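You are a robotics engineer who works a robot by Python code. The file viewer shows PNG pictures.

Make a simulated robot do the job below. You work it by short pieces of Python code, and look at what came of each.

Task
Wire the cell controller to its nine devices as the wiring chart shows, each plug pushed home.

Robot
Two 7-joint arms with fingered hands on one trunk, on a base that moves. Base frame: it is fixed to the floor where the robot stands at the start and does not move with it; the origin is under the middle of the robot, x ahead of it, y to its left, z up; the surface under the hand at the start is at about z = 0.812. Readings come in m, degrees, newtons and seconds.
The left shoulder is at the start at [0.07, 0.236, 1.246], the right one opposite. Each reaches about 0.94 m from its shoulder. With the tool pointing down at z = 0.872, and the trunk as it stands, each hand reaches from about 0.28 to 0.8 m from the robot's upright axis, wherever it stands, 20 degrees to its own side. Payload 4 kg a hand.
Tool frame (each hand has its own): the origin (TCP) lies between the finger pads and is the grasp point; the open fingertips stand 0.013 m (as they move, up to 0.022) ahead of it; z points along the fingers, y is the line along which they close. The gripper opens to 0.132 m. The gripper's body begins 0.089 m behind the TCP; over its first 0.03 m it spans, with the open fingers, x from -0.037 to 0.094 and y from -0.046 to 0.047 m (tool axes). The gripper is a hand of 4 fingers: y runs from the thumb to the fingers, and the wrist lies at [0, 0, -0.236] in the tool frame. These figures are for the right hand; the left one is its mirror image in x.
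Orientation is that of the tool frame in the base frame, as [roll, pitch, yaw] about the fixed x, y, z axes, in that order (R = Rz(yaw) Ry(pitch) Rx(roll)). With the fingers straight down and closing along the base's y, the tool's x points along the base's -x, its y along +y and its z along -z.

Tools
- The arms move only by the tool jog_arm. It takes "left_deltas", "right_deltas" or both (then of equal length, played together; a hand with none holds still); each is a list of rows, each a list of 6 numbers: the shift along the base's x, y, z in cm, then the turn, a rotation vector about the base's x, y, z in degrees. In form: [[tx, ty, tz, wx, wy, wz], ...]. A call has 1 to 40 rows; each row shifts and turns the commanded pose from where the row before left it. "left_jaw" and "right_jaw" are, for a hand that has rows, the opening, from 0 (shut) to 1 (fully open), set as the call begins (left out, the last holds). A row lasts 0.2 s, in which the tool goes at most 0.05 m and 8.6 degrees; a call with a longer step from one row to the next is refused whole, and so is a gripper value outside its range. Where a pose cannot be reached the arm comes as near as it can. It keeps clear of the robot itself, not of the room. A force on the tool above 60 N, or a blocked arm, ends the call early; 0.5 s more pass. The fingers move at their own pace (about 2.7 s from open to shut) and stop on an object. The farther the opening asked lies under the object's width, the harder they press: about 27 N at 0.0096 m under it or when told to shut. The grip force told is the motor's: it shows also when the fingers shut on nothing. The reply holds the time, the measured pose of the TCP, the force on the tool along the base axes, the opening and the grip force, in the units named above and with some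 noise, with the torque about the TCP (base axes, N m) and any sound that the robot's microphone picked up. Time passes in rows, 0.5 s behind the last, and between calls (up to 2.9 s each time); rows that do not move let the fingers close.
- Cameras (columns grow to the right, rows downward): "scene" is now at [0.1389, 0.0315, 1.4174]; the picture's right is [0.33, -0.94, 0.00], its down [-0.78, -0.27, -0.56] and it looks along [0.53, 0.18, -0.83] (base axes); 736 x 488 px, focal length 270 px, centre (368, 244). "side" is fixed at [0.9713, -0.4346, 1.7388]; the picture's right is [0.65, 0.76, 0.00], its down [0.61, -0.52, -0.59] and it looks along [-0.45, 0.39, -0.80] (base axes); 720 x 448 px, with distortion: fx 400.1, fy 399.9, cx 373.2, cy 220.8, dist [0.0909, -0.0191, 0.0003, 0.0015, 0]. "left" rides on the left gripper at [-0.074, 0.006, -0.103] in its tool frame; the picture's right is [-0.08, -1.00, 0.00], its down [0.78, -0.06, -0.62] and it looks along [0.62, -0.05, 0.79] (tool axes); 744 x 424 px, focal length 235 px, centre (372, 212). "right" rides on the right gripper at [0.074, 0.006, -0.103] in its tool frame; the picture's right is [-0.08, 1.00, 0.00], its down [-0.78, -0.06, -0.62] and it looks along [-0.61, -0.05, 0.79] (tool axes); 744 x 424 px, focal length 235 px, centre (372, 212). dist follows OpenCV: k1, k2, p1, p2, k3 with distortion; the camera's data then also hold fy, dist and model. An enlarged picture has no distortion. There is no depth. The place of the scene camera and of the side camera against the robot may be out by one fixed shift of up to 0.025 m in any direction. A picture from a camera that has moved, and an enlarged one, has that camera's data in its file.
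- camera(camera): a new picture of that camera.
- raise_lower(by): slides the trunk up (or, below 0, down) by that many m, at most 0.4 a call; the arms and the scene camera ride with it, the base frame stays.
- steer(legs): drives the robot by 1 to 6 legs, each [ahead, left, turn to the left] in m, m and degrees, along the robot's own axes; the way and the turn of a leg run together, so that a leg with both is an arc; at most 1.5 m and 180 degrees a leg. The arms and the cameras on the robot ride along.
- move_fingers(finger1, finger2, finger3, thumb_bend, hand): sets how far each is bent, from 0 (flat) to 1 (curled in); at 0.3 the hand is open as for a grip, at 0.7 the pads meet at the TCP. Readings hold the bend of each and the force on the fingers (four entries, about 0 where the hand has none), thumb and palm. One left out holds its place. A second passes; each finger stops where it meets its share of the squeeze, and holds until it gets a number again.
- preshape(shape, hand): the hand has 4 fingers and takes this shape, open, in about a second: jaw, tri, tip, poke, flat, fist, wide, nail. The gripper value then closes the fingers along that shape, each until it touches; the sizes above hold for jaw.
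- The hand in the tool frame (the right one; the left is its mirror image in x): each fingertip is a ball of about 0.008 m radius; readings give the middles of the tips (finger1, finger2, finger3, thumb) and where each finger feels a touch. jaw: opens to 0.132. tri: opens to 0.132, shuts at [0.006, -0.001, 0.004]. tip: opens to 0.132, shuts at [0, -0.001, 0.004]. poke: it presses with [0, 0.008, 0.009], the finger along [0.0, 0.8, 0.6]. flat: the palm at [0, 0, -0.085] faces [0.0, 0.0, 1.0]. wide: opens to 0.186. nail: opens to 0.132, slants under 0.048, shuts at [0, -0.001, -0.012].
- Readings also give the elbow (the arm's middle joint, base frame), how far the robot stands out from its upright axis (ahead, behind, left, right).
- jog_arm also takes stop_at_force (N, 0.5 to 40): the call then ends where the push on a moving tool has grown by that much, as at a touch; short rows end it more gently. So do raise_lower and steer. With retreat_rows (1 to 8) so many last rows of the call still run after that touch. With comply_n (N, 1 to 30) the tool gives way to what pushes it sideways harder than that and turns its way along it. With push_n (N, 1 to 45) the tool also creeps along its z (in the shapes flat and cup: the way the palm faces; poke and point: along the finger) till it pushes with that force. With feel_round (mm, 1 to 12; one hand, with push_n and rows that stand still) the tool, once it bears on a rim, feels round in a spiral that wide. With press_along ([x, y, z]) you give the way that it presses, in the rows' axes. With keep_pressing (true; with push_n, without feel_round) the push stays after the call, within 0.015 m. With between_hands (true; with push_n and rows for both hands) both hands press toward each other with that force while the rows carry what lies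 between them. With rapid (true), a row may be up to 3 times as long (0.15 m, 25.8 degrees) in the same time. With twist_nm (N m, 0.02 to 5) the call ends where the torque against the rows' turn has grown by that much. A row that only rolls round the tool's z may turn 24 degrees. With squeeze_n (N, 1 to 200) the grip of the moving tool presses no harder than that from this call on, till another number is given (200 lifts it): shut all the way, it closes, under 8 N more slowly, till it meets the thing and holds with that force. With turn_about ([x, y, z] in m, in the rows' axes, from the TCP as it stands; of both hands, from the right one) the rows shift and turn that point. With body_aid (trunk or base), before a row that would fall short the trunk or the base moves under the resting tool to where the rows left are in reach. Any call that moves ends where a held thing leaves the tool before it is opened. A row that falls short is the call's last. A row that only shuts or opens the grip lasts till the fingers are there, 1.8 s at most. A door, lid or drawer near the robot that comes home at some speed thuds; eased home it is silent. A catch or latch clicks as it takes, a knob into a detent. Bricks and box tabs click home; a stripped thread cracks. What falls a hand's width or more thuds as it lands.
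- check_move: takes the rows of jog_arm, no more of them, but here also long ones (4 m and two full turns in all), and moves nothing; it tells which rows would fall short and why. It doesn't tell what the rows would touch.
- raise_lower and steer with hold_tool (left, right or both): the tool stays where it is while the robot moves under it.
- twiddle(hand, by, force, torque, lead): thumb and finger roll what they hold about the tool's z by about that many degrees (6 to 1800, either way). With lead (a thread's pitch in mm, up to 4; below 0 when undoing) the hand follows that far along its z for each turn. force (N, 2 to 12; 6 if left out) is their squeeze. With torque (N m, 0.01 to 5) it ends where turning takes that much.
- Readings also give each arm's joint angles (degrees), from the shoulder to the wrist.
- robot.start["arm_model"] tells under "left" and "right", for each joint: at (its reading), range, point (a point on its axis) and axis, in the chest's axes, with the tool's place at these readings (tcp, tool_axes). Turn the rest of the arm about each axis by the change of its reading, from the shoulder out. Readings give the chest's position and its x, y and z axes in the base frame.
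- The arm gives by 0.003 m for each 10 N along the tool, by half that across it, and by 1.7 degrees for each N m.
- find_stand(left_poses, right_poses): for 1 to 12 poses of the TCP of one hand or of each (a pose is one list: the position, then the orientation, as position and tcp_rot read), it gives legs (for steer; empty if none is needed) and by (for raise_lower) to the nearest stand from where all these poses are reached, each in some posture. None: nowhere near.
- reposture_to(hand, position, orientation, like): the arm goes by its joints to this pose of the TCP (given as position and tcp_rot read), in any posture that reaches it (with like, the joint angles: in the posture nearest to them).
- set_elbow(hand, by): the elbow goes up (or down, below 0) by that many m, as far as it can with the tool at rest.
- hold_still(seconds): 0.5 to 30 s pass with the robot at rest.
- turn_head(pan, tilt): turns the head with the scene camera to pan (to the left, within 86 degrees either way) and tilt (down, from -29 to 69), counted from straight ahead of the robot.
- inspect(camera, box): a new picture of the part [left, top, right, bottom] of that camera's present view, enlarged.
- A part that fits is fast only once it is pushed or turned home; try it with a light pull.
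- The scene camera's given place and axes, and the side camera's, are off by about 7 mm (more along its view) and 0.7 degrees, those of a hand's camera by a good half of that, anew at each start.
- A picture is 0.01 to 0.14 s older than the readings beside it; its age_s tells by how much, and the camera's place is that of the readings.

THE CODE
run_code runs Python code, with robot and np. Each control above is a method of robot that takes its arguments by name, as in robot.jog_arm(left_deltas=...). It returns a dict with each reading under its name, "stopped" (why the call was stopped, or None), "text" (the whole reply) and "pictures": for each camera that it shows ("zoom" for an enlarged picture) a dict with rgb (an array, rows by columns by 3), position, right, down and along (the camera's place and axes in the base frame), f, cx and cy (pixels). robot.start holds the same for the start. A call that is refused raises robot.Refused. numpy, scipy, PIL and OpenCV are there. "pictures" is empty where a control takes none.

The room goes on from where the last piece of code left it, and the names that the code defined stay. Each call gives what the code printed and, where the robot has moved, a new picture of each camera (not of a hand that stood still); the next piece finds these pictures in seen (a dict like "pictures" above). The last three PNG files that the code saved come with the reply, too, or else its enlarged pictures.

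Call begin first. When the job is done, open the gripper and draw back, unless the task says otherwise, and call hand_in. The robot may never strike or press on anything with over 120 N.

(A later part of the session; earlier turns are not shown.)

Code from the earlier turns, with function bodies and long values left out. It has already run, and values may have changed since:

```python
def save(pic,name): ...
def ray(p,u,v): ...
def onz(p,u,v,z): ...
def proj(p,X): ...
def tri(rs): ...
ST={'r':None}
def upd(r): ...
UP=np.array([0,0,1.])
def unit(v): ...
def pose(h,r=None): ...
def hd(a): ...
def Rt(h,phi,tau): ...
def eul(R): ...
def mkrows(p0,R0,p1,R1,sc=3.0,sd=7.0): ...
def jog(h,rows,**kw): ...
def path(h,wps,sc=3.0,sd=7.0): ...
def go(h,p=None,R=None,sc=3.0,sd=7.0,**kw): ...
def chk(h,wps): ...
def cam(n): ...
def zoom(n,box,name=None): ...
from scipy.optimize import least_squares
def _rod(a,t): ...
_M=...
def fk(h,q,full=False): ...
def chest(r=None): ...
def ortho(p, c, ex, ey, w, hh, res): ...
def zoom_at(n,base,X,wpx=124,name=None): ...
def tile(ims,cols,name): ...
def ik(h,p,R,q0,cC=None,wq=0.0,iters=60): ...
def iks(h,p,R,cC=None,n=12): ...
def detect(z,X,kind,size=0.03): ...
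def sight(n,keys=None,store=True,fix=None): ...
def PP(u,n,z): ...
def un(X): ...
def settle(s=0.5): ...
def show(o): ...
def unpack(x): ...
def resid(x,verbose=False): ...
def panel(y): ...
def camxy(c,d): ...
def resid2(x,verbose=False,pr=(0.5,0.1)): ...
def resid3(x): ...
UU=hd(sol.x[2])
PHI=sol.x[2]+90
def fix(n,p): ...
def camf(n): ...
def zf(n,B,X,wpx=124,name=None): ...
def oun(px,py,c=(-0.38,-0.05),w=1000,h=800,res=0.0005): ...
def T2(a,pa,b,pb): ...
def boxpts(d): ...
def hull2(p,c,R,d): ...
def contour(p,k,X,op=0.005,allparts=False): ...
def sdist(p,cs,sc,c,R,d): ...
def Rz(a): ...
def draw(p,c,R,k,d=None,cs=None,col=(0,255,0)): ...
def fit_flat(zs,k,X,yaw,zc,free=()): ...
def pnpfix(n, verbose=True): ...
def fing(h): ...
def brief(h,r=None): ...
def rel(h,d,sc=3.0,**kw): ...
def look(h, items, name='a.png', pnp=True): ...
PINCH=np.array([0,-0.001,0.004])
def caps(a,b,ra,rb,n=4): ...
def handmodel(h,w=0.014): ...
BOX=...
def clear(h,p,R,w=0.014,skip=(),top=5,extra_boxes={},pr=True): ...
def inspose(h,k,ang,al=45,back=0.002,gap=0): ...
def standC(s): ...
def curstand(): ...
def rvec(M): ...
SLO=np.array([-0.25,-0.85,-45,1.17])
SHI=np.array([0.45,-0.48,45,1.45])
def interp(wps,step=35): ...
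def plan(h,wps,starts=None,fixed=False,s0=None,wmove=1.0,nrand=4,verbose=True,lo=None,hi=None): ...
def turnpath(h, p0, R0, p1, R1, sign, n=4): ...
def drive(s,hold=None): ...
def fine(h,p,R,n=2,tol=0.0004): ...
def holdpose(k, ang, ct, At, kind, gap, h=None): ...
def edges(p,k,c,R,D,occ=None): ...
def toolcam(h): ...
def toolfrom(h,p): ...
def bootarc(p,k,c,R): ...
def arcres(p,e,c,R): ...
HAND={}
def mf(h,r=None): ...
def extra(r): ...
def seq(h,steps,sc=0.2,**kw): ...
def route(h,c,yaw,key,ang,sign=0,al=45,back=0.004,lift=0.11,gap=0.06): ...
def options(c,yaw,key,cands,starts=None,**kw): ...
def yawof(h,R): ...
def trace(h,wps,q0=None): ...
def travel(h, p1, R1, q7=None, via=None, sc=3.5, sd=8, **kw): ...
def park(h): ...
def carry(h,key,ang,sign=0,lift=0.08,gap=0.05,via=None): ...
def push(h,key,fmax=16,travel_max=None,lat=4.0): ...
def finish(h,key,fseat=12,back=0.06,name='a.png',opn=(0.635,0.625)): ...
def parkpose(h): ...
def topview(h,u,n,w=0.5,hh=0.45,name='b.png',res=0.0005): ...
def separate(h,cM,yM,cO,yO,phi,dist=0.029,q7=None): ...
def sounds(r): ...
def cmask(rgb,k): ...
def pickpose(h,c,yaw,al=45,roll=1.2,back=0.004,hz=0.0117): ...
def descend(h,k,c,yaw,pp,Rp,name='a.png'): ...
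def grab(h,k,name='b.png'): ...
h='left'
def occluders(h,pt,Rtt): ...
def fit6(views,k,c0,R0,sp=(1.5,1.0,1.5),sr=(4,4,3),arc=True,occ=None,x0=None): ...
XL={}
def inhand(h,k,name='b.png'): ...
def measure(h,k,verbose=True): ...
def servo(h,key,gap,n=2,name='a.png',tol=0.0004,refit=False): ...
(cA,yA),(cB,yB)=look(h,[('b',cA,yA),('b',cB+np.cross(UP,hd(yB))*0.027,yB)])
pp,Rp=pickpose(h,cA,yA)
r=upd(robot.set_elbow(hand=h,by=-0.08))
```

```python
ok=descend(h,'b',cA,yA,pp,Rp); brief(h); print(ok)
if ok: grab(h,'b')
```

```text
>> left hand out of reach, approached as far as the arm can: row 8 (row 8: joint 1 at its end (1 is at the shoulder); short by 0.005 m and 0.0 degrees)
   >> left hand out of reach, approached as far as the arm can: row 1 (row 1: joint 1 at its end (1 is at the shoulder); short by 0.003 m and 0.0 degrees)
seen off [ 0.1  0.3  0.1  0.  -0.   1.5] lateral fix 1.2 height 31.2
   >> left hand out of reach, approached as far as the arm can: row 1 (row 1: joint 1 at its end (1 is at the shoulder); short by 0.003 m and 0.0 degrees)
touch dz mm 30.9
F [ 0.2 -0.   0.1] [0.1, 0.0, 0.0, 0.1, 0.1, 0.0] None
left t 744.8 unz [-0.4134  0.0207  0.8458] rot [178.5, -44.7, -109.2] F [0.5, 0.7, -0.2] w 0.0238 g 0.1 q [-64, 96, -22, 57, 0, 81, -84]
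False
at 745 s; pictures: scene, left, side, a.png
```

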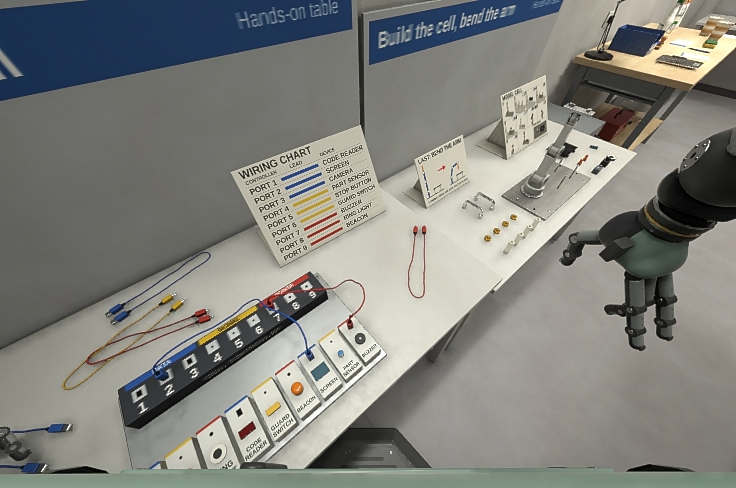

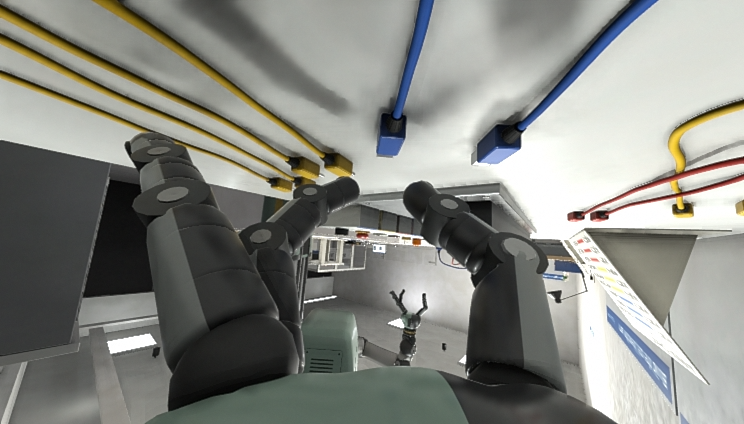

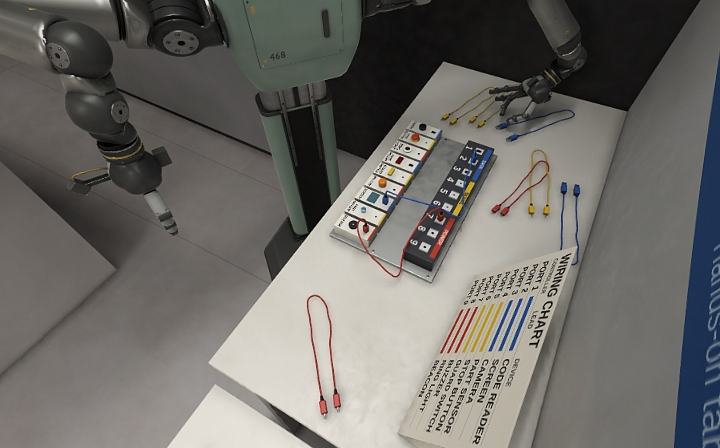

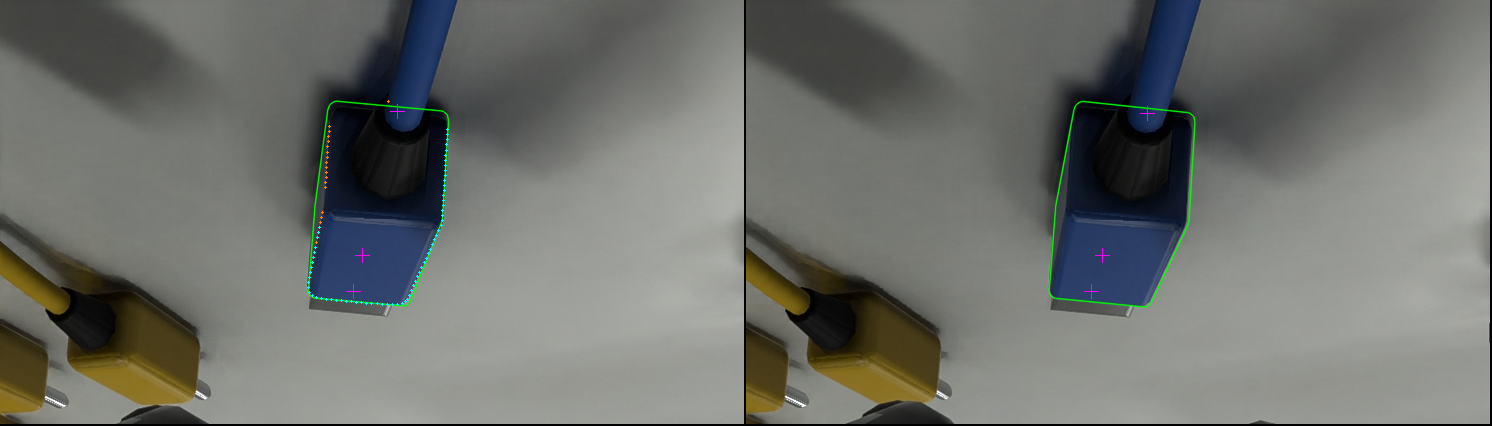

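```python
import inspect as _insp
def plan(h,wps,starts=None,fixed=False,s0=None,wmove=1.0,verbose=True,lo=None,hi=None):
    W=interp(wps); K=len(W); rg=_M[h]['rg']; s0=curstand() if s0 is None else np.array(s0,float); res=[]
    lo=SLO if lo is None else np.array(lo,float); hi=SHI if hi is None else np.array(hi,float)
    if fixed: lo=s0-1e-4; hi=s0+1e-4
    sc=np.array([0.1,0.1,15,0.1])
    def terms(s,q,p,R):
        c,C=standC(s); pp,RR,P,A=fk(h,q,True)
        e=np.r_[(c+C@pp-p)*300,rvec(C@RR@R.T)*100]
        mg=np.minimum(q-rg[:,0],rg[:,1]-q); mg[3]=min(q[3]-15,rg[3,1]-q[3]); mg[1]=min(mg[1],100-q[1]); el=un(c+C@P[3]); wr=P[4]
        return np.r_[e,(np.maximum(0,35-mg)/20)**2,max(0,-0.56-el[0])*60,max(0,1.0-el[2])*40,max(0,0.30-np.hypot(*P[3][:2]))*30,max(0,0.33-np.hypot(*wr[:2]))*30]
    def f(x):
        s=x[:4]*sc; Q=x[4:].reshape(K,7)*30
        return np.r_[np.concatenate([terms(s,Q[i],*W[i]) for i in range(K)]),(np.diff(Q,axis=0)/70).ravel(),(s-s0)/sc*0.25*wmove]
    nt=17
    sp=np.zeros((K*nt+(K-1)*7+4,4+7*K),int)
    for i in range(K): sp[i*nt:(i+1)*nt,:4]=1; sp[i*nt:(i+1)*nt,4+7*i:11+7*i]=1
    for i in range(K-1):
        for j in range(7): sp[K*nt+i*7+j,4+7*i+j]=1; sp[K*nt+i*7+j,11+7*i+j]=1
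    sp[-4:,:4]=np.eye(4)
    from scipy.optimize._numdiff import approx_derivative,group_columns
    grp=group_columns(sp); jac=lambda x:approx_derivative(f,x,method='2-point',sparsity=(sp,grp)).toarray()
    st=list(starts) if starts is not None else [[80,30,-100,80,-50,10,q7] for q7 in(-110,0,110)]+[[25,20,-20,90,0,-60,q7] for q7 in(-110,110)]
    sI=np.clip(s0,lo+1e-5,hi-1e-5); seen_=[]
    for q in st:
        Q=[];cC=standC(sI)
        for p,R in W: q=ik(h,p,R,q,cC,wq=0.2,iters=25)[0]; Q.append(q)
        Q=np.clip(np.array(Q),rg[:,0]+0.1,rg[:,1]-0.1)
        if any(np.abs(Q-o).max()<15 for o in seen_): continue
        seen_.append(Q)
        s=least_squares(f,np.r_[sI/sc,Q.ravel()/30],jac=jac,bounds=(np.r_[lo/sc,np.tile(rg[:,0],K)/30],np.r_[hi/sc,np.tile(rg[:,1],K)/30]),max_nfev=80)
        Q=s.x[4:].reshape(K,7)*30; res.append((s.cost,s.x[:4]*sc,Q,np.minimum(Q-rg[:,0],rg[:,1]-Q).min()))
    res.sort(key=lambda r:r[0])
    if verbose:
        for c,s,Q,m in res[:3]: print(h,'cost %.1f'%c,'stand',s.round(2),'margin %.0f'%m,'q0',Q[0].round().astype(int).tolist(),'qN',Q[-1].round().astype(int).tolist())
    return res
r=rel(h,UP*0.10,sc=1.5); brief(h)
res=plan(h,[(pp,Rp),(pp+UP*0.1,Rp)],starts=[[48,60,-125,45,-37,80,-110],[30,60,-105,40,30,85,-50]],wmove=0.5)
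```

```text
left t 746.7 unz [-0.4148  0.0192  0.9457] rot [178.7, -44.7, -109.1] F [0.6, -0.2, 0.0] w 0.0238 g 0.0 q [-16, 108, -63, 68, -30, 83, -107]
left cost 0.2 stand [ -0.16  -0.48 -28.9    1.42] margin 29 q0 [51, 57, -116, 46, -42, 62, -105] qN [67, 72, -117, 68, -55, 53, -107]
left cost 1.2 stand [ -0.04  -0.48 -45.     1.39] margin 23 q0 [-1, 71, -91, 34, 17, 81, -70] qN [9, 84, -114, 48, 61, 75, -35]
at 747 s; pictures: scene, left, side
```

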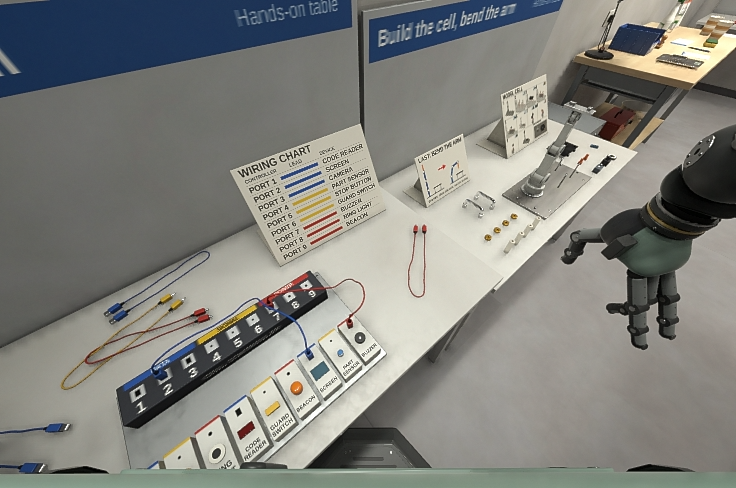

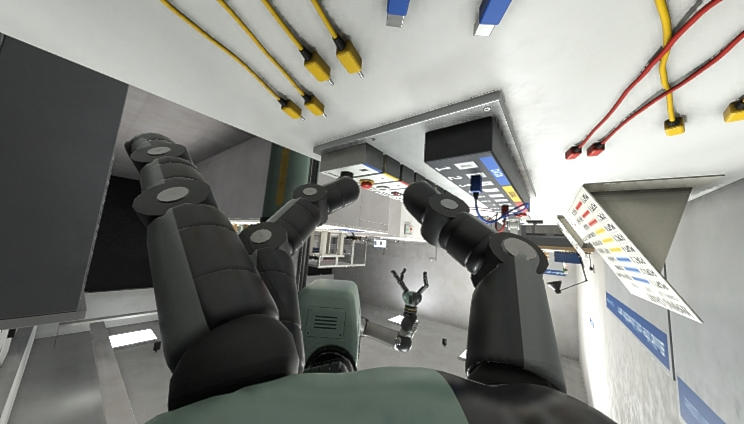

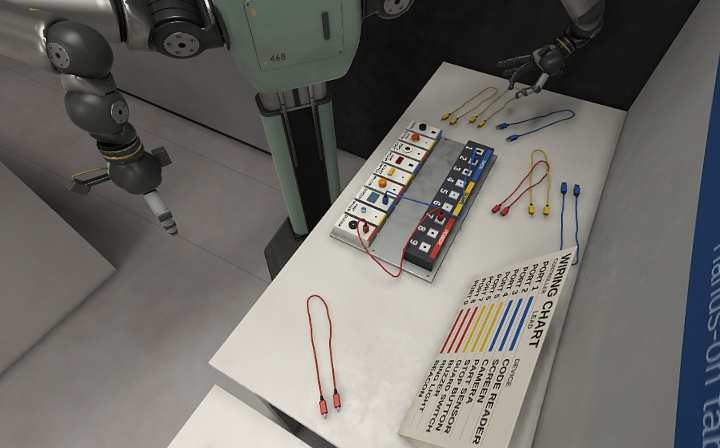

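```python
def armclear(h,q,cC=None):
    c,C=cC or chest(); p,R,P,A=fk(h,q,True); X=np.array([un(c+C@x) for x in list(P[2:])+[p]])
    hc=min(x[0] for x in clear(h,c+C@p,C@R,0.1,pr=False))
    return hc,X[1:-1,0].min()-0.075+0.70,0.36-(X[1:-1,1].max()+0.07),X[-1]
def repost(h,q,do=True):
    q=np.array(q,float); q0=np.array(ST['r'][h+'_joint angles']); L=[armclear(h,q0+(q-q0)*s) for s in np.linspace(0,1,13)]
    m=[min(l[i] for l in L) for i in range(3)]; print('repost: hand clear %.3f, wallL %.3f, wallB %.3f, min z %.3f'%(*m,min(l[3][2] for l in L)),'end',L[-1][3])
    if do and m[0]>0.06 and m[1]>0.03 and m[2]>0.03:
        c,C=chest(); p,R=fk(h,q)
        r=upd(robot.reposture_to(hand=h,position=(c+C@p).tolist(),orientation=eul(C@R),like=q.tolist())); extra(r); brief(h); return True
    return False
s=np.array([-0.15,-0.49,-29,1.42])
r=upd(robot.raise_lower(by=float(1.42-curstand()[3]))); brief(h)
q,e,m,el=ik(h,pp+UP*0.22+UU*0.05,Rt(h,yA+180,-30),res[0][2][-1],standC(s),wq=0.2); print(q,e,m)
if repost(h,q):
    drive(s); brief(h); r=go(h,pp+UP*0.12,Rp); brief(h); chk(h,[(pp,Rp)])
```

```text
left t 748.8 unz [-0.4137  0.0209  1.0715] rot [178.5, -44.8, -109.0] F [-0.2, -0.3, 0.4] w 0.0238 g 0.0 q [-16, 108, -62, 68, -31, 83, -108]
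[ 74.0134  88.3145 -92.9465  99.5481 -72.576   26.5439 -92.0867] 1.7818440795847066e-16 11.424021146348068
repost: hand clear 0.075, wallL 0.088, wallB 0.148, min z 0.995 end [-0.1172  0.0434  1.0352]
left t 752.6 unz [-0.1156  0.0431  1.0361] rot [-180.0, -30.3, -120.7] F [-0.1, -0.1, -0.7] w 0.0237 g 0.0 q [52, 89, -71, 100, -73, 26, -92]
stand [ -0.1489  -0.4899 -29.0103   1.4221]
left t 754.9 unz [-0.3645  0.0218  1.0358] rot [179.9, -30.0, -110.1] F [-0.2, -0.4, -0.3] w 0.0237 g 0.0 q [52, 89, -71, 100, -73, 26, -92]
left t 756.3 unz [-0.4156  0.0229  0.9347] rot [178.3, -45.2, -109.1] F [0.7, 0.2, 0.5] w 0.0237 g 0.0 q [52, 72, -88, 62, -77, 46, -122]
every row is in reach
left fingertips at the last pose, as now bent (base frame): [[0.325, 0.66, 0.807], [0.391, 0.607, 0.811], [0.313, 0.633, 0.842], [0.43, 0.595, 0.812]]
at 756 s; pictures: scene, right, left, side
```

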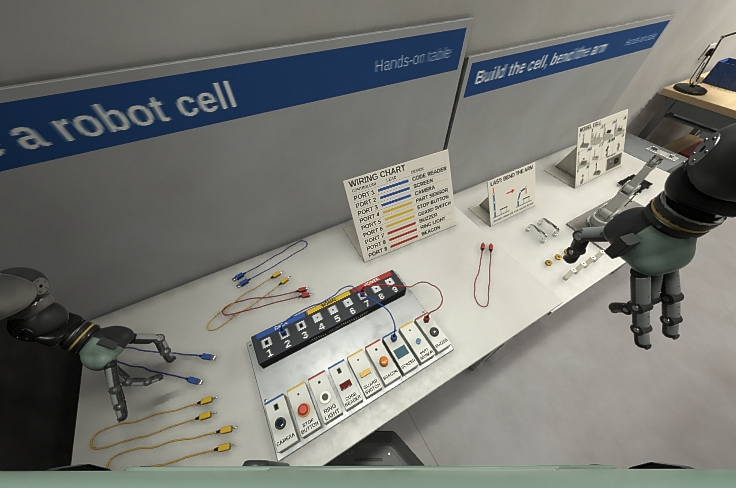

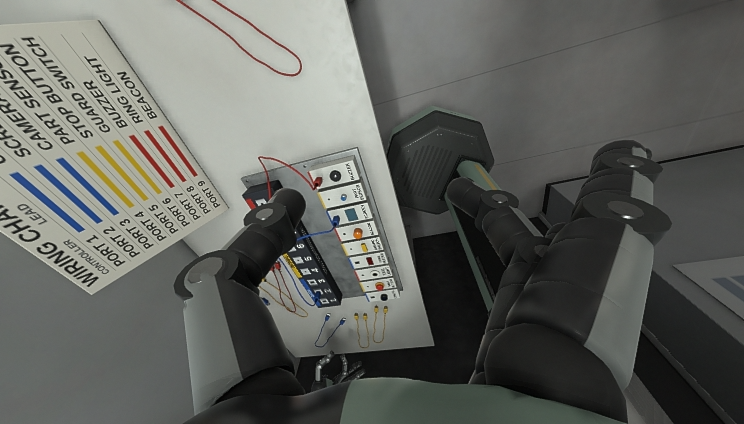

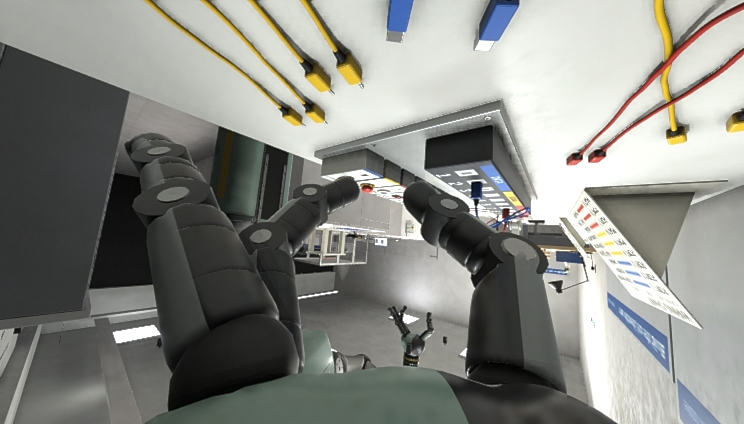

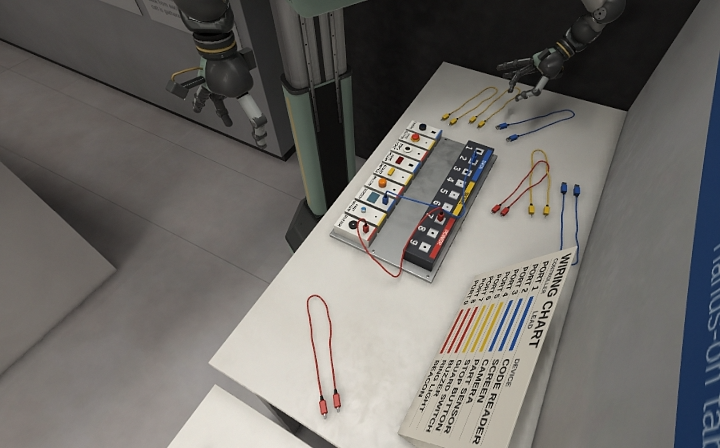

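```python
ok=descend(h,'b',cA,yA,pp,Rp); brief(h); print(ok)
if ok: grab(h,'b')
```

```text
seen off [ 0.1  0.6  1.1  0.1 -0.   1.5] lateral fix -0.3 height 19.1
   >> stopped in row 13 (left hand): the force on the tool changed by as much as was asked; the commanded pose now lies on the row's line, as far along as the tool got
touch dz mm 0.6
F [-0.8 -0.1  2. ] [0.0, 0.0, 0.0, 0.0, 1.7, 0.1] [None, None, None, [-0.0066, -0.0239, 0.0154]]
left t 766.7 unz [-0.4162  0.0235  0.8157] rot [179.0, -45.2, -109.6] F [-0.9, 0.7, 1.8] w 0.0225 g 0.1 q [48, 52, -111, 34, -58, 66, -121]
True
tip w 0.0085 g 12.1 [[-0.0232, 0.0777, 0.0032], [0.0002, 0.0116, 0.005], [0.0226, 0.0774, 0.004], [-0.0003, -0.0151, 0.0027]] [0.27, 0.68, 0.27, 0.66] [0.1, 12.9, 0.0, 0.0, 12.8, 0.0]
tip w 0.0085 g 12.2 [[-0.0232, 0.0777, 0.0032], [0.0002, 0.0116, 0.005], [0.0226, 0.0774, 0.004], [-0.0003, -0.0151, 0.0027]] [0.27, 0.68, 0.27, 0.66] [0.0, 12.9, 0.1, 0.1, 12.9, 0.1]
fingers w 0.1067 g 12.3 [[-0.0228, 0.1048, -0.013], [0.0002, 0.0116, 0.005], [0.023, 0.1031, -0.0131], [-0.0003, -0.0151, 0.0027]] [0.0, 0.68, 0.01, 0.66] [0.1, 12.9, 0.0, 0.0, 12.8, 0.0]
fit [ 0.8 -0.6  0.6  1.   0.2  1.9] pinch in plug axes [-4.8  0.4  4.1]
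at 773 s; pictures: scene, left, side, a.png, b.png
```

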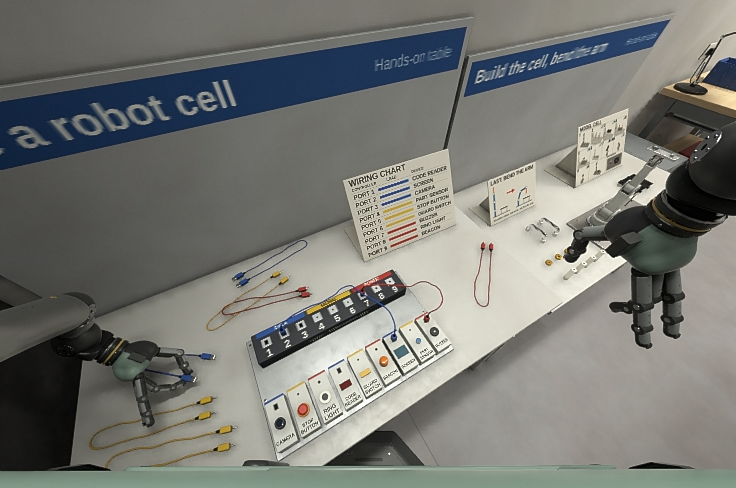

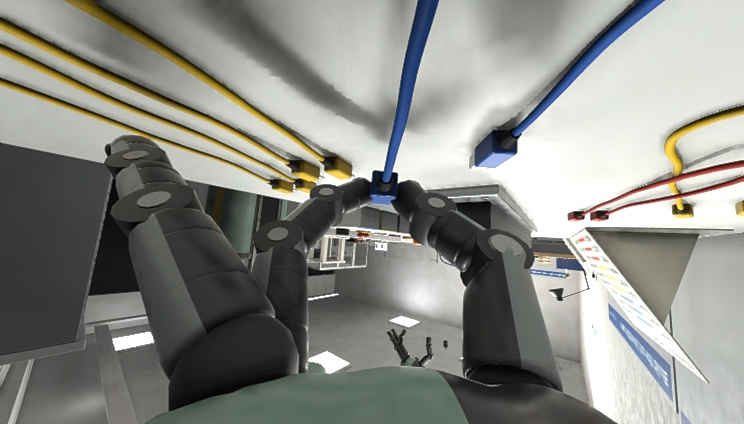

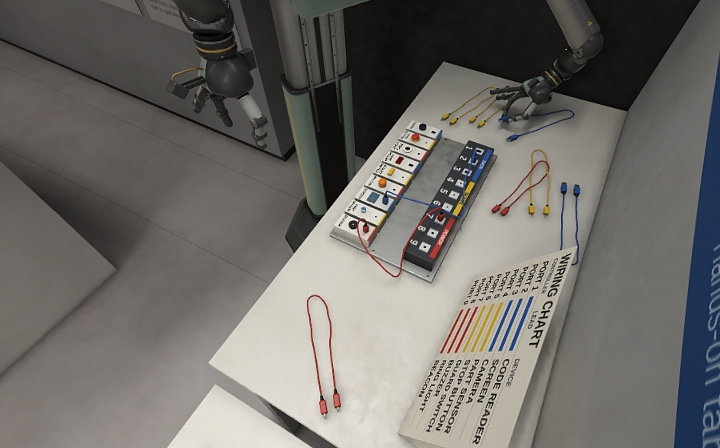

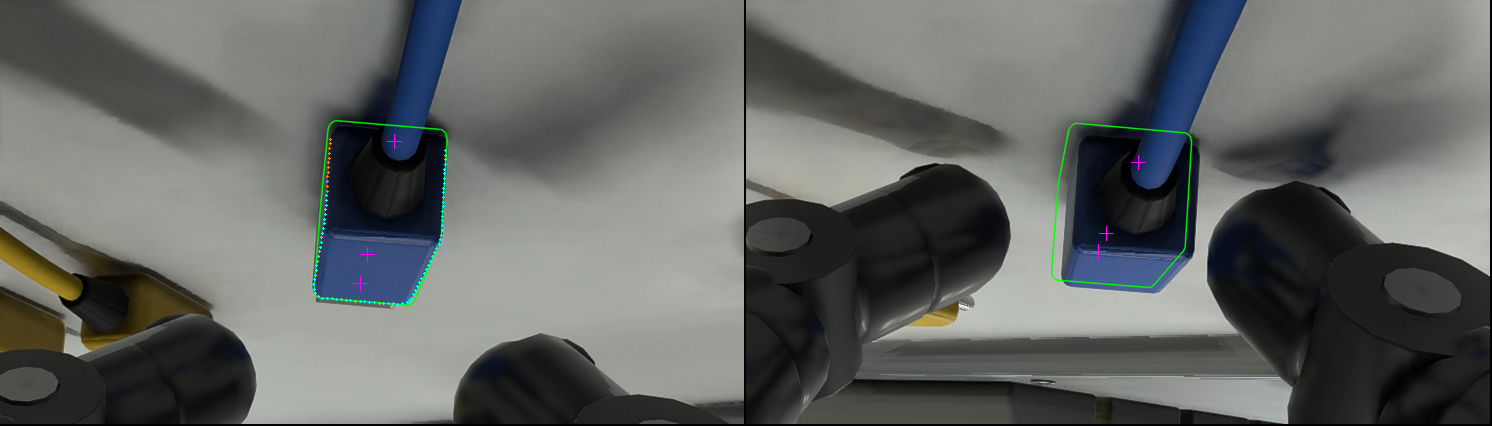

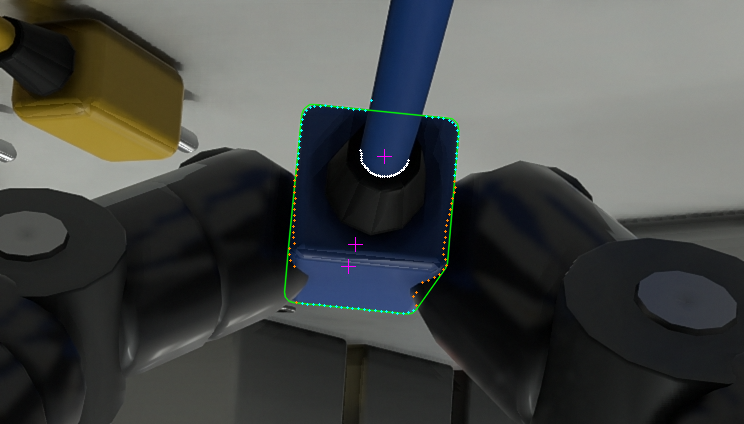

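```python
p0,R0=pose(h)
r=jog(h,path(h,[(p0+UP*0.06,R0),(PP(-0.40,0.02,0.98),Rt(h,yA+180+10,0))],sc=2,sd=6)); brief(h)
drive([0.08,-0.55,5,1.45],hold='left'); brief(h)
pi_,Ri=holdpose('d1',180,*HAND[h],'b',0.0,h)
r=jog(h,path(h,[(PP(-0.41,0.03,1.06),Rt(h,PHI-90+165,30))],sc=2,sd=6)); brief(h)
res=plan(h,[pose(h),(PP(-0.43,0.04,1.18),Ri),(pi_,Ri)],starts=[ST['r']['left_joint angles'],[65,40,-31,46,-56,-86,-145]])
z=zoom('side',[420,40,620,200],'a.png')
```

```text
left t 776.0 unz [-0.3987  0.0203  0.9801] rot [179.7, 0.0, -100.0] F [-0.2, -0.1, -0.6] w 0.1067 g 12.2 q [58, 90, -82, 119, -68, -11, -66]
stand [ 0.081  -0.5487  5.1902  1.4475]
left t 787.7 unz [-0.4012  0.0202  0.9789] rot [179.9, -0.1, -99.7] F [-0.2, 0.0, -1.2] w 0.1067 g 12.3 q [72, 41, -83, 49, -77, -7, -120]
left t 790.0 unz [-0.4095  0.0303  1.0618] rot [179.8, 30.1, -83.8] F [-0.3, 0.0, 0.1] w 0.1067 g 12.5 q [87, 41, -106, 76, -81, -27, -73]
left cost 0.9 stand [ 0.28 -0.54 11.98  1.45] margin 22 q0 [60, 37, -38, 43, -60, -61, -147] qN [19, 35, -45, 82, -45, -93, -114]
left cost 1.4 stand [ 0.42 -0.48 -1.03  1.45] margin 19 q0 [86, 66, -117, 42, -52, -5, -121] qN [58, 64, -118, 86, -56, -51, -59]
at 790 s; pictures: scene, right, left, side, a.png
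```

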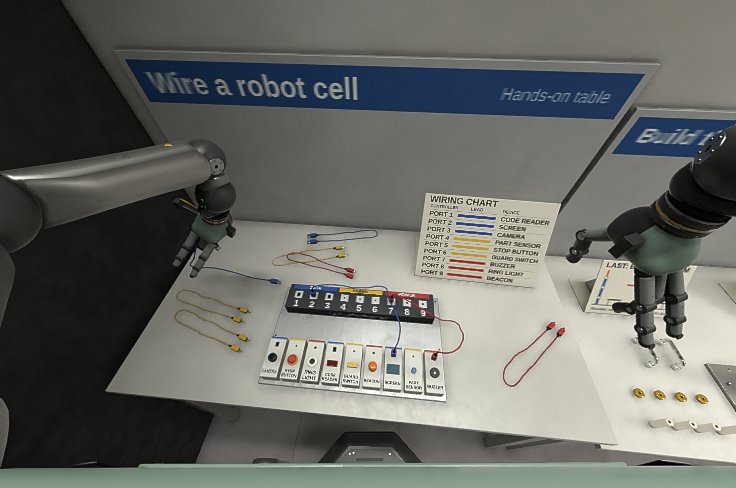

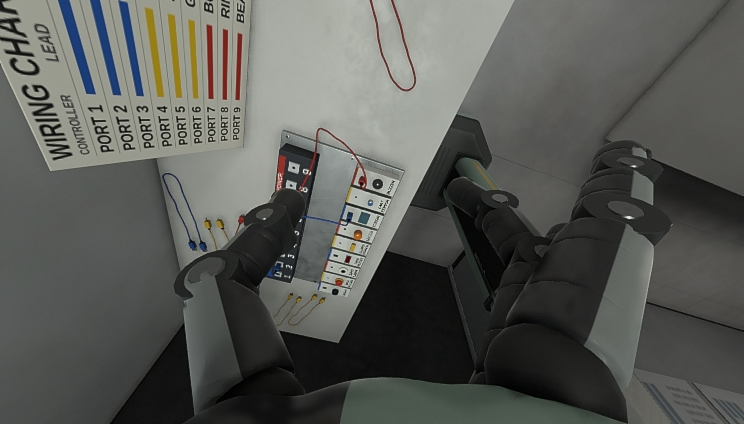

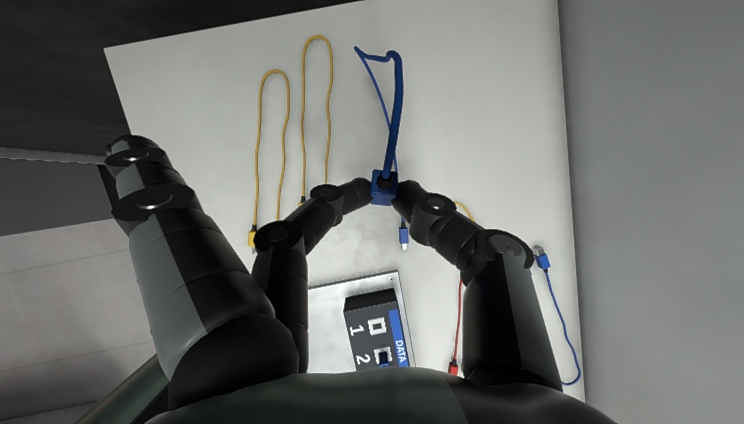

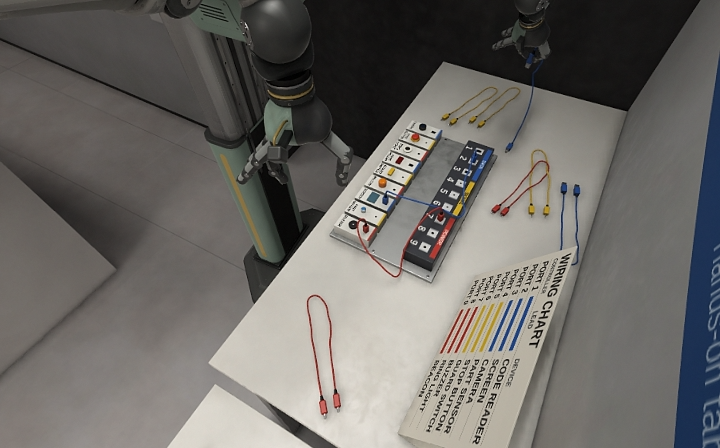

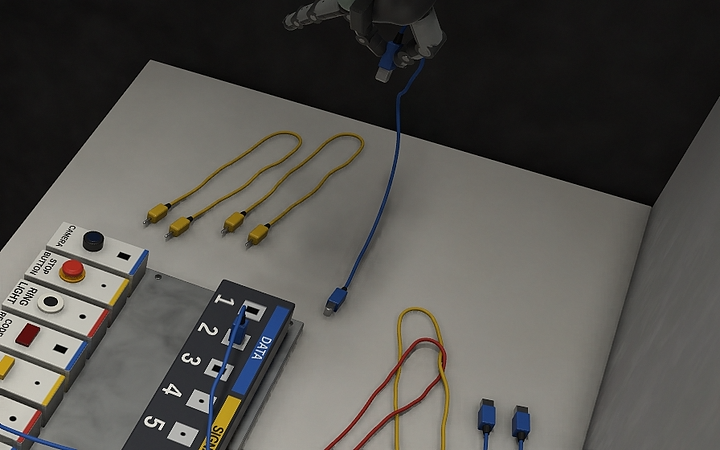

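```python
print(BOX.keys(), SLO,SHI)
save(cam('scene'),'a.png'); save(cam('side'),'b.png'); save(cam('left'),'c.png')
```

```text
dict_keys(['table', 'plate', 'ctrl', 'chart', 'chart2', 'wallL', 'wallB', 'dev1', 'feat1', 'dev2', 'feat2', 'dev3', 'feat3', 'dev4', 'feat4', 'dev5', 'feat5', 'dev6', 'feat6', 'dev7', 'feat7', 'dev8', 'feat8', 'dev9', 'feat9']) [ -0.25  -0.85 -45.     1.17] [ 0.45 -0.48 45.    1.45]
at 790 s; pictures: a.png, b.png, c.png
```

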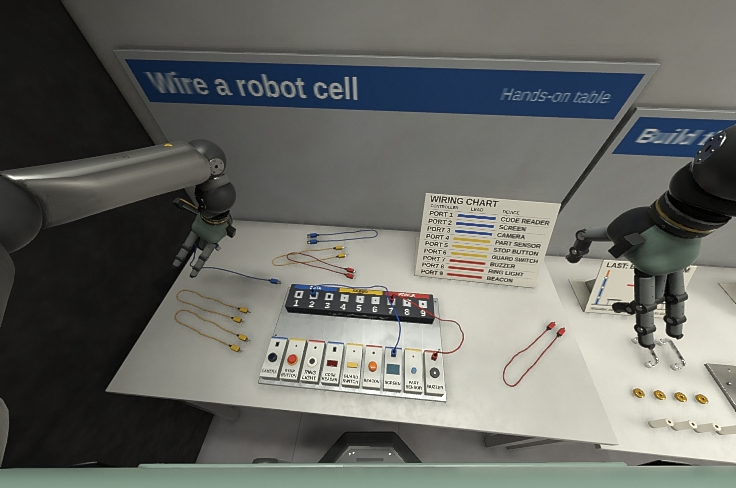

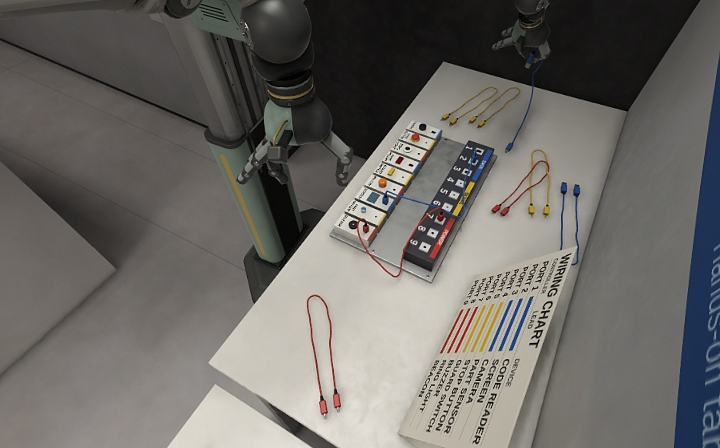

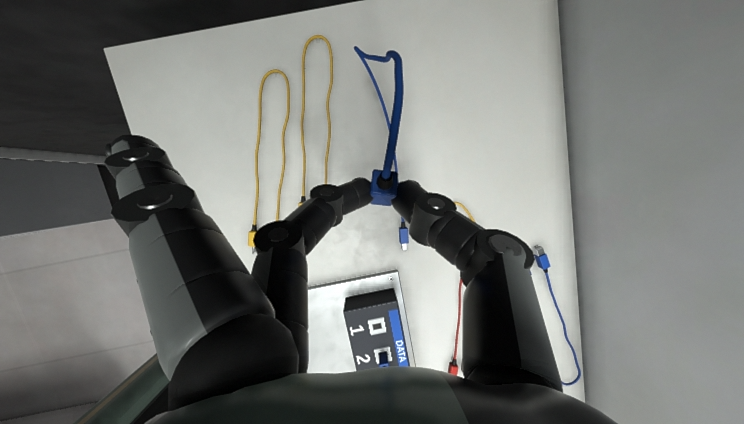

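```python
h='left'
p,R=pose(h)
p1=PP(-0.42,0.05,1.22)
R1=Rt(h,PHI-90+165,45)
tr=trace(h,[(p1,R1)]); print([ (t[0].round().astype(int).tolist(),round(t[1],4),round(t[2])) for t in tr[-2:]])
r=go(h,p1,R1,sc=1.2,sd=3); settle(1.5); brief(h); fing(h)
zoom('side',[420,0,620,170],'a.png'); zoom('scene',[130,170,330,340],'b.png')
```

```text
[([90, 40, -111, 76, -78, -24, -72], np.float64(0.0), 6), ([115, 30, -133, 83, -84, -15, -61], np.float64(0.0006), 0)]
left t 795.1 unz [-0.4201  0.0477  1.2207] rot [180.0, 45.2, -83.7] F [-0.3, 0.2, -1.1] w 0.1067 g 12.4 q [116, 30, -135, 85, -84, -14, -60]
fingers w 0.1067 g 12.4 [[-0.0228, 0.1048, -0.013], [0.0002, 0.0116, 0.005], [0.023, 0.1031, -0.0131], [-0.0003, -0.0151, 0.0027]] [0.0, 0.68, 0.0, 0.66] [0.0, 12.3, 0.0, 0.0, 12.4, 0.0]
at 795 s; pictures: scene, left, side, a.png, b.png
```

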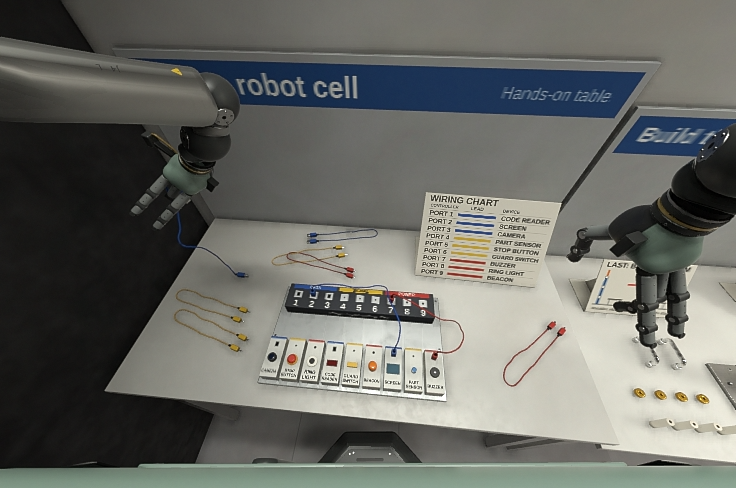

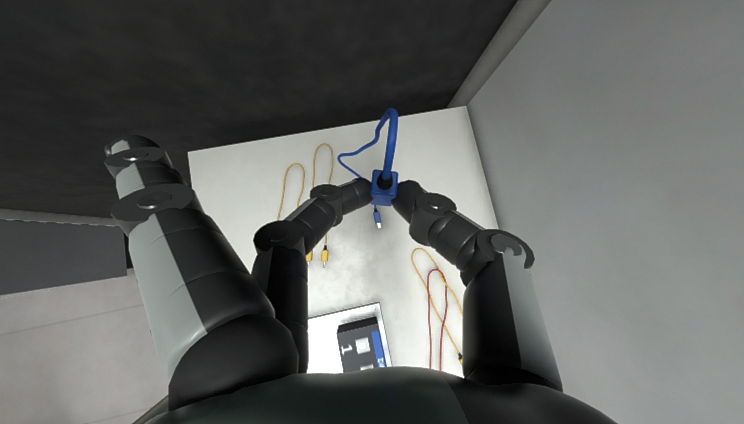

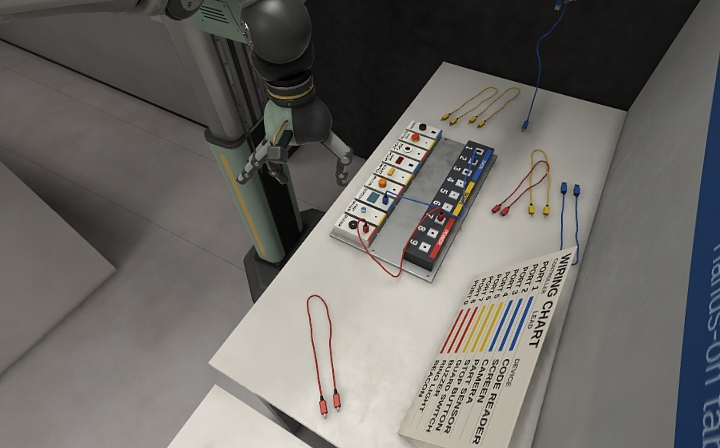

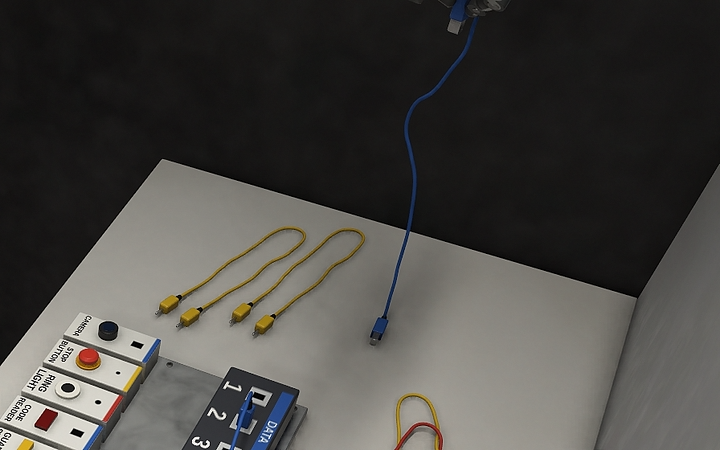

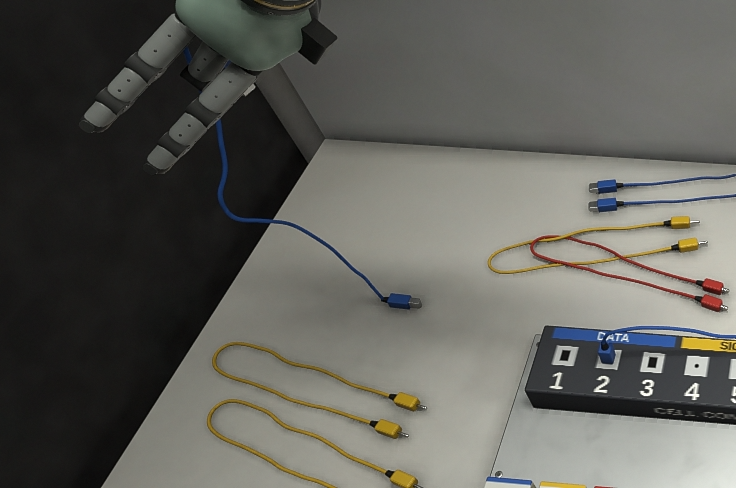

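```python
print(_M['left']['rg'].T)
pi_,Ri=holdpose('d1',180,*HAND[h],'b',0.0,h)
print(un(pi_))
clear(h,pi_,Ri,0.014,skip=('dev1',)); clear(h,pi_,Ri,0.022,skip=('dev1',))
pi0,Ri0=holdpose('d1',0,*HAND[h],'b',0.0,h); clear(h,pi0,Ri0,0.022,skip=('dev1',))
wp=[(PP(-0.27,-0.12,1.08),Ri),(pi_+UP*0.05,Ri),(pi_,Ri)]
res=plan(h,wp,starts=[[87,41,-106,76,-81,-27,-73],[60,37,-38,43,-60,-61,-147],[58,64,-118,86,-56,-51,-59]])
res=plan(h,wp,starts=[[87,41,-106,76,-81,-27,-73],[60,37,-38,43,-60,-61,-147],[58,64,-118,86,-56,-51,-59]],fixed=True)
```

```text
[[ -66.  -23. -147.    2.  -84. -115. -172.]
 [ 170.  147.  147.  144.   84.  115.  172.]]
[-0.2172 -0.162   0.8691]
clear: feat1/ftip 3.2, feat1/fing 7.4, dev2/outer 14.4, dev2/ttip 21.3, dev2/thumb 22.1
clear: feat1/ftip 1.5, feat1/fing 7.5, dev2/outer 14.4, dev2/ttip 21.3, feat2/outer 22.4
clear: feat1/ttip -0.0, feat1/thumb 8.2, ctrl/outer 13.6, dev2/ftip 31.6, dev2/ttip 32.3
left cost 0.5 stand [ 0.41 -0.65  9.7   1.45] margin 26 q0 [43, 39, -25, 63, -53, -89, -142] qN [37, 34, -53, 50, -25, -70, -139]
left cost 1.2 stand [ 0.45 -0.53 32.48  1.45] margin 16 q0 [91, 20, -124, 57, -68, -26, -84] qN [64, 15, -116, 40, -51, -39, -91]
left cost 19.7 stand [ 0.08 -0.55  5.19  1.45] margin 2 q0 [108, 6, -145, 108, -80, 1, -5] qN [72, -1, -141, 77, -82, -14, -6]
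left cost 289.5 stand [ 0.08 -0.55  5.19  1.45] margin 0 q0 [14, 39, -39, 116, 0, -115, -157] qN [19, 27, -63, 89, 0, -110, -136]
at 795 s; pictures: none, as the robot has not moved
```

```python
r=go(h,PP(-0.37,-0.01,1.16),Rt(h,PHI-90+163,35),sc=1.2,sd=3); brief(h)
drive([0.25,-0.55,18,1.4475],hold='left'); brief(h)
r=go(h,PP(-0.29,-0.10,1.09),Rt(h,PHI-90+170,40),sc=1.2,sd=3); brief(h)
drive([0.43,-0.54,30,1.4475],hold='left'); brief(h); brief('right'); fing(h)
r=upd(robot.turn_head(pan=10,tilt=48)); settle()
```

```text
left t 797.4 unz [-0.3715 -0.0101  1.1592] rot [-180.0, 34.7, -85.5] F [0.1, -0.1, 0.2] w 0.1067 g 12.6 q [116, 35, -135, 100, -80, -12, -52]
stand [ 0.2491 -0.5485 17.9924  1.4473]
left t 803.5 unz [-0.372  -0.0089  1.1596] rot [179.8, 35.0, -85.7] F [0.3, 0.4, -0.5] w 0.1067 g 11.9 q [111, 29, -137, 73, -65, -7, -81]
left t 806.8 unz [-0.2902 -0.098   1.0897] rot [-179.8, 39.8, -78.6] F [-0.2, -0.8, -0.3] w 0.1067 g 12.0 q [105, 29, -134, 96, -77, -22, -50]
stand [ 0.4285 -0.5395 30.0231  1.4462]
left t 812.9 unz [-0.2909 -0.0982  1.0895] rot [179.9, 40.0, -78.8] F [-0.2, -0.5, -0.4] w 0.1067 g 12.2 q [100, 23, -137, 65, -57, -14, -84]
right t 812.9 unz [ 0.5653 -0.0302  1.2526] rot [-177.2, -3.1, -21.2] F [-0.6, -0.1, 0.0] w 0.0774 g 0.1 q [160, 69, -145, 135, -85, 19, -52]
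fingers w 0.1067 g 12.2 [[-0.0228, 0.1048, -0.013], [0.0002, 0.0116, 0.005], [0.023, 0.1031, -0.0131], [-0.0003, -0.0151, 0.0027]] [0.0, 0.68, 0.0, 0.66] [0.1, 12.2, 0.1, 0.0, 12.2, 0.0]
at 815 s; pictures: scene, right, left, side
```

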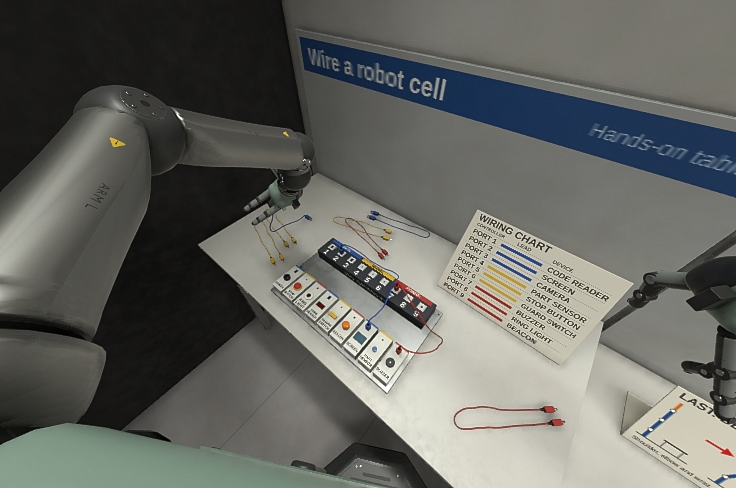

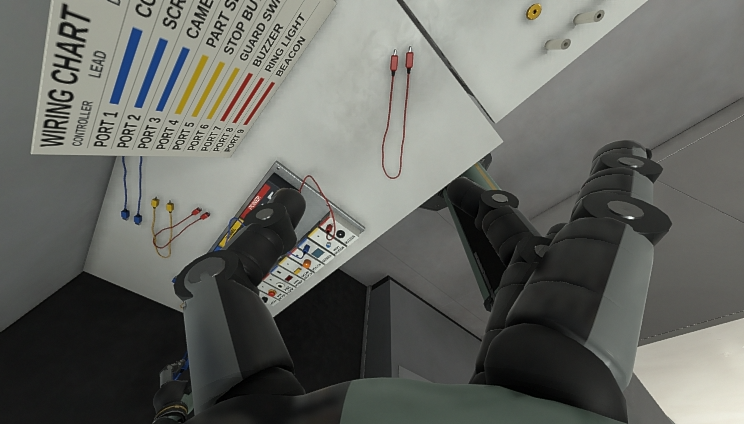

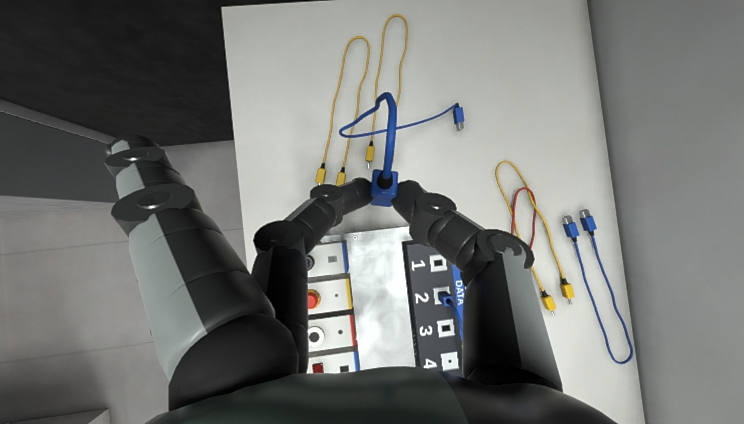

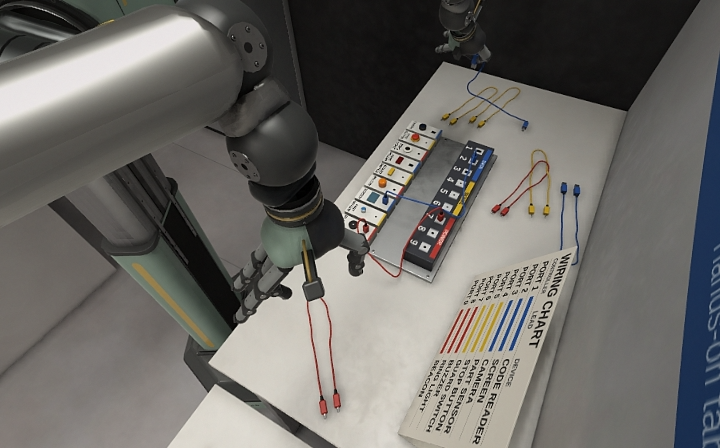

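```python
p1,R1=holdpose('d1',180,*HAND[h],'b',0.06,h)
tr=trace(h,[(p1+UP*0.04,R1),(p1,R1),(p1-UP*0.06,R1)]); print([(t[0].round().astype(int).tolist(),round(t[1],4),round(t[2])) for t in tr[-3:]])
r=jog(h,path(h,[(p1+UP*0.04,R1),(p1,R1)],sc=1.2,sd=3)); settle(1); brief(h)
XL[h]=None
o=measure(h,'b'); print(o[4].round(2)); save({'rgb':o[5]},'a.png')
print('pinch in plug axes',(HAND[h][1].T@(PINCH-HAND[h][0])*1000).round(1))
```

```text
[([82, 21, -126, 67, -68, -34, -68], np.float64(0.0), 16), ([75, 20, -123, 59, -64, -37, -73], np.float64(0.0), 20), ([66, 16, -119, 46, -56, -38, -82], np.float64(0.0), 28)]
left t 819.4 unz [-0.2163 -0.1634  0.9301] rot [176.9, 44.7, -72.9] F [-0.9, 0.2, -0.7] w 0.1065 g 12.0 q [76, 20, -124, 61, -65, -37, -72]
pnp left 3 shift(u,n,z) mm [-0.23 -0.31  0.66] rot [ 0.   -0.01  0.02]
[ 0.13  0.33  0.14  0.47 -4.78  1.09]
pinch in plug axes [-4.5  0.2  4.4]
at 819 s; pictures: scene, left, side, a.png
```

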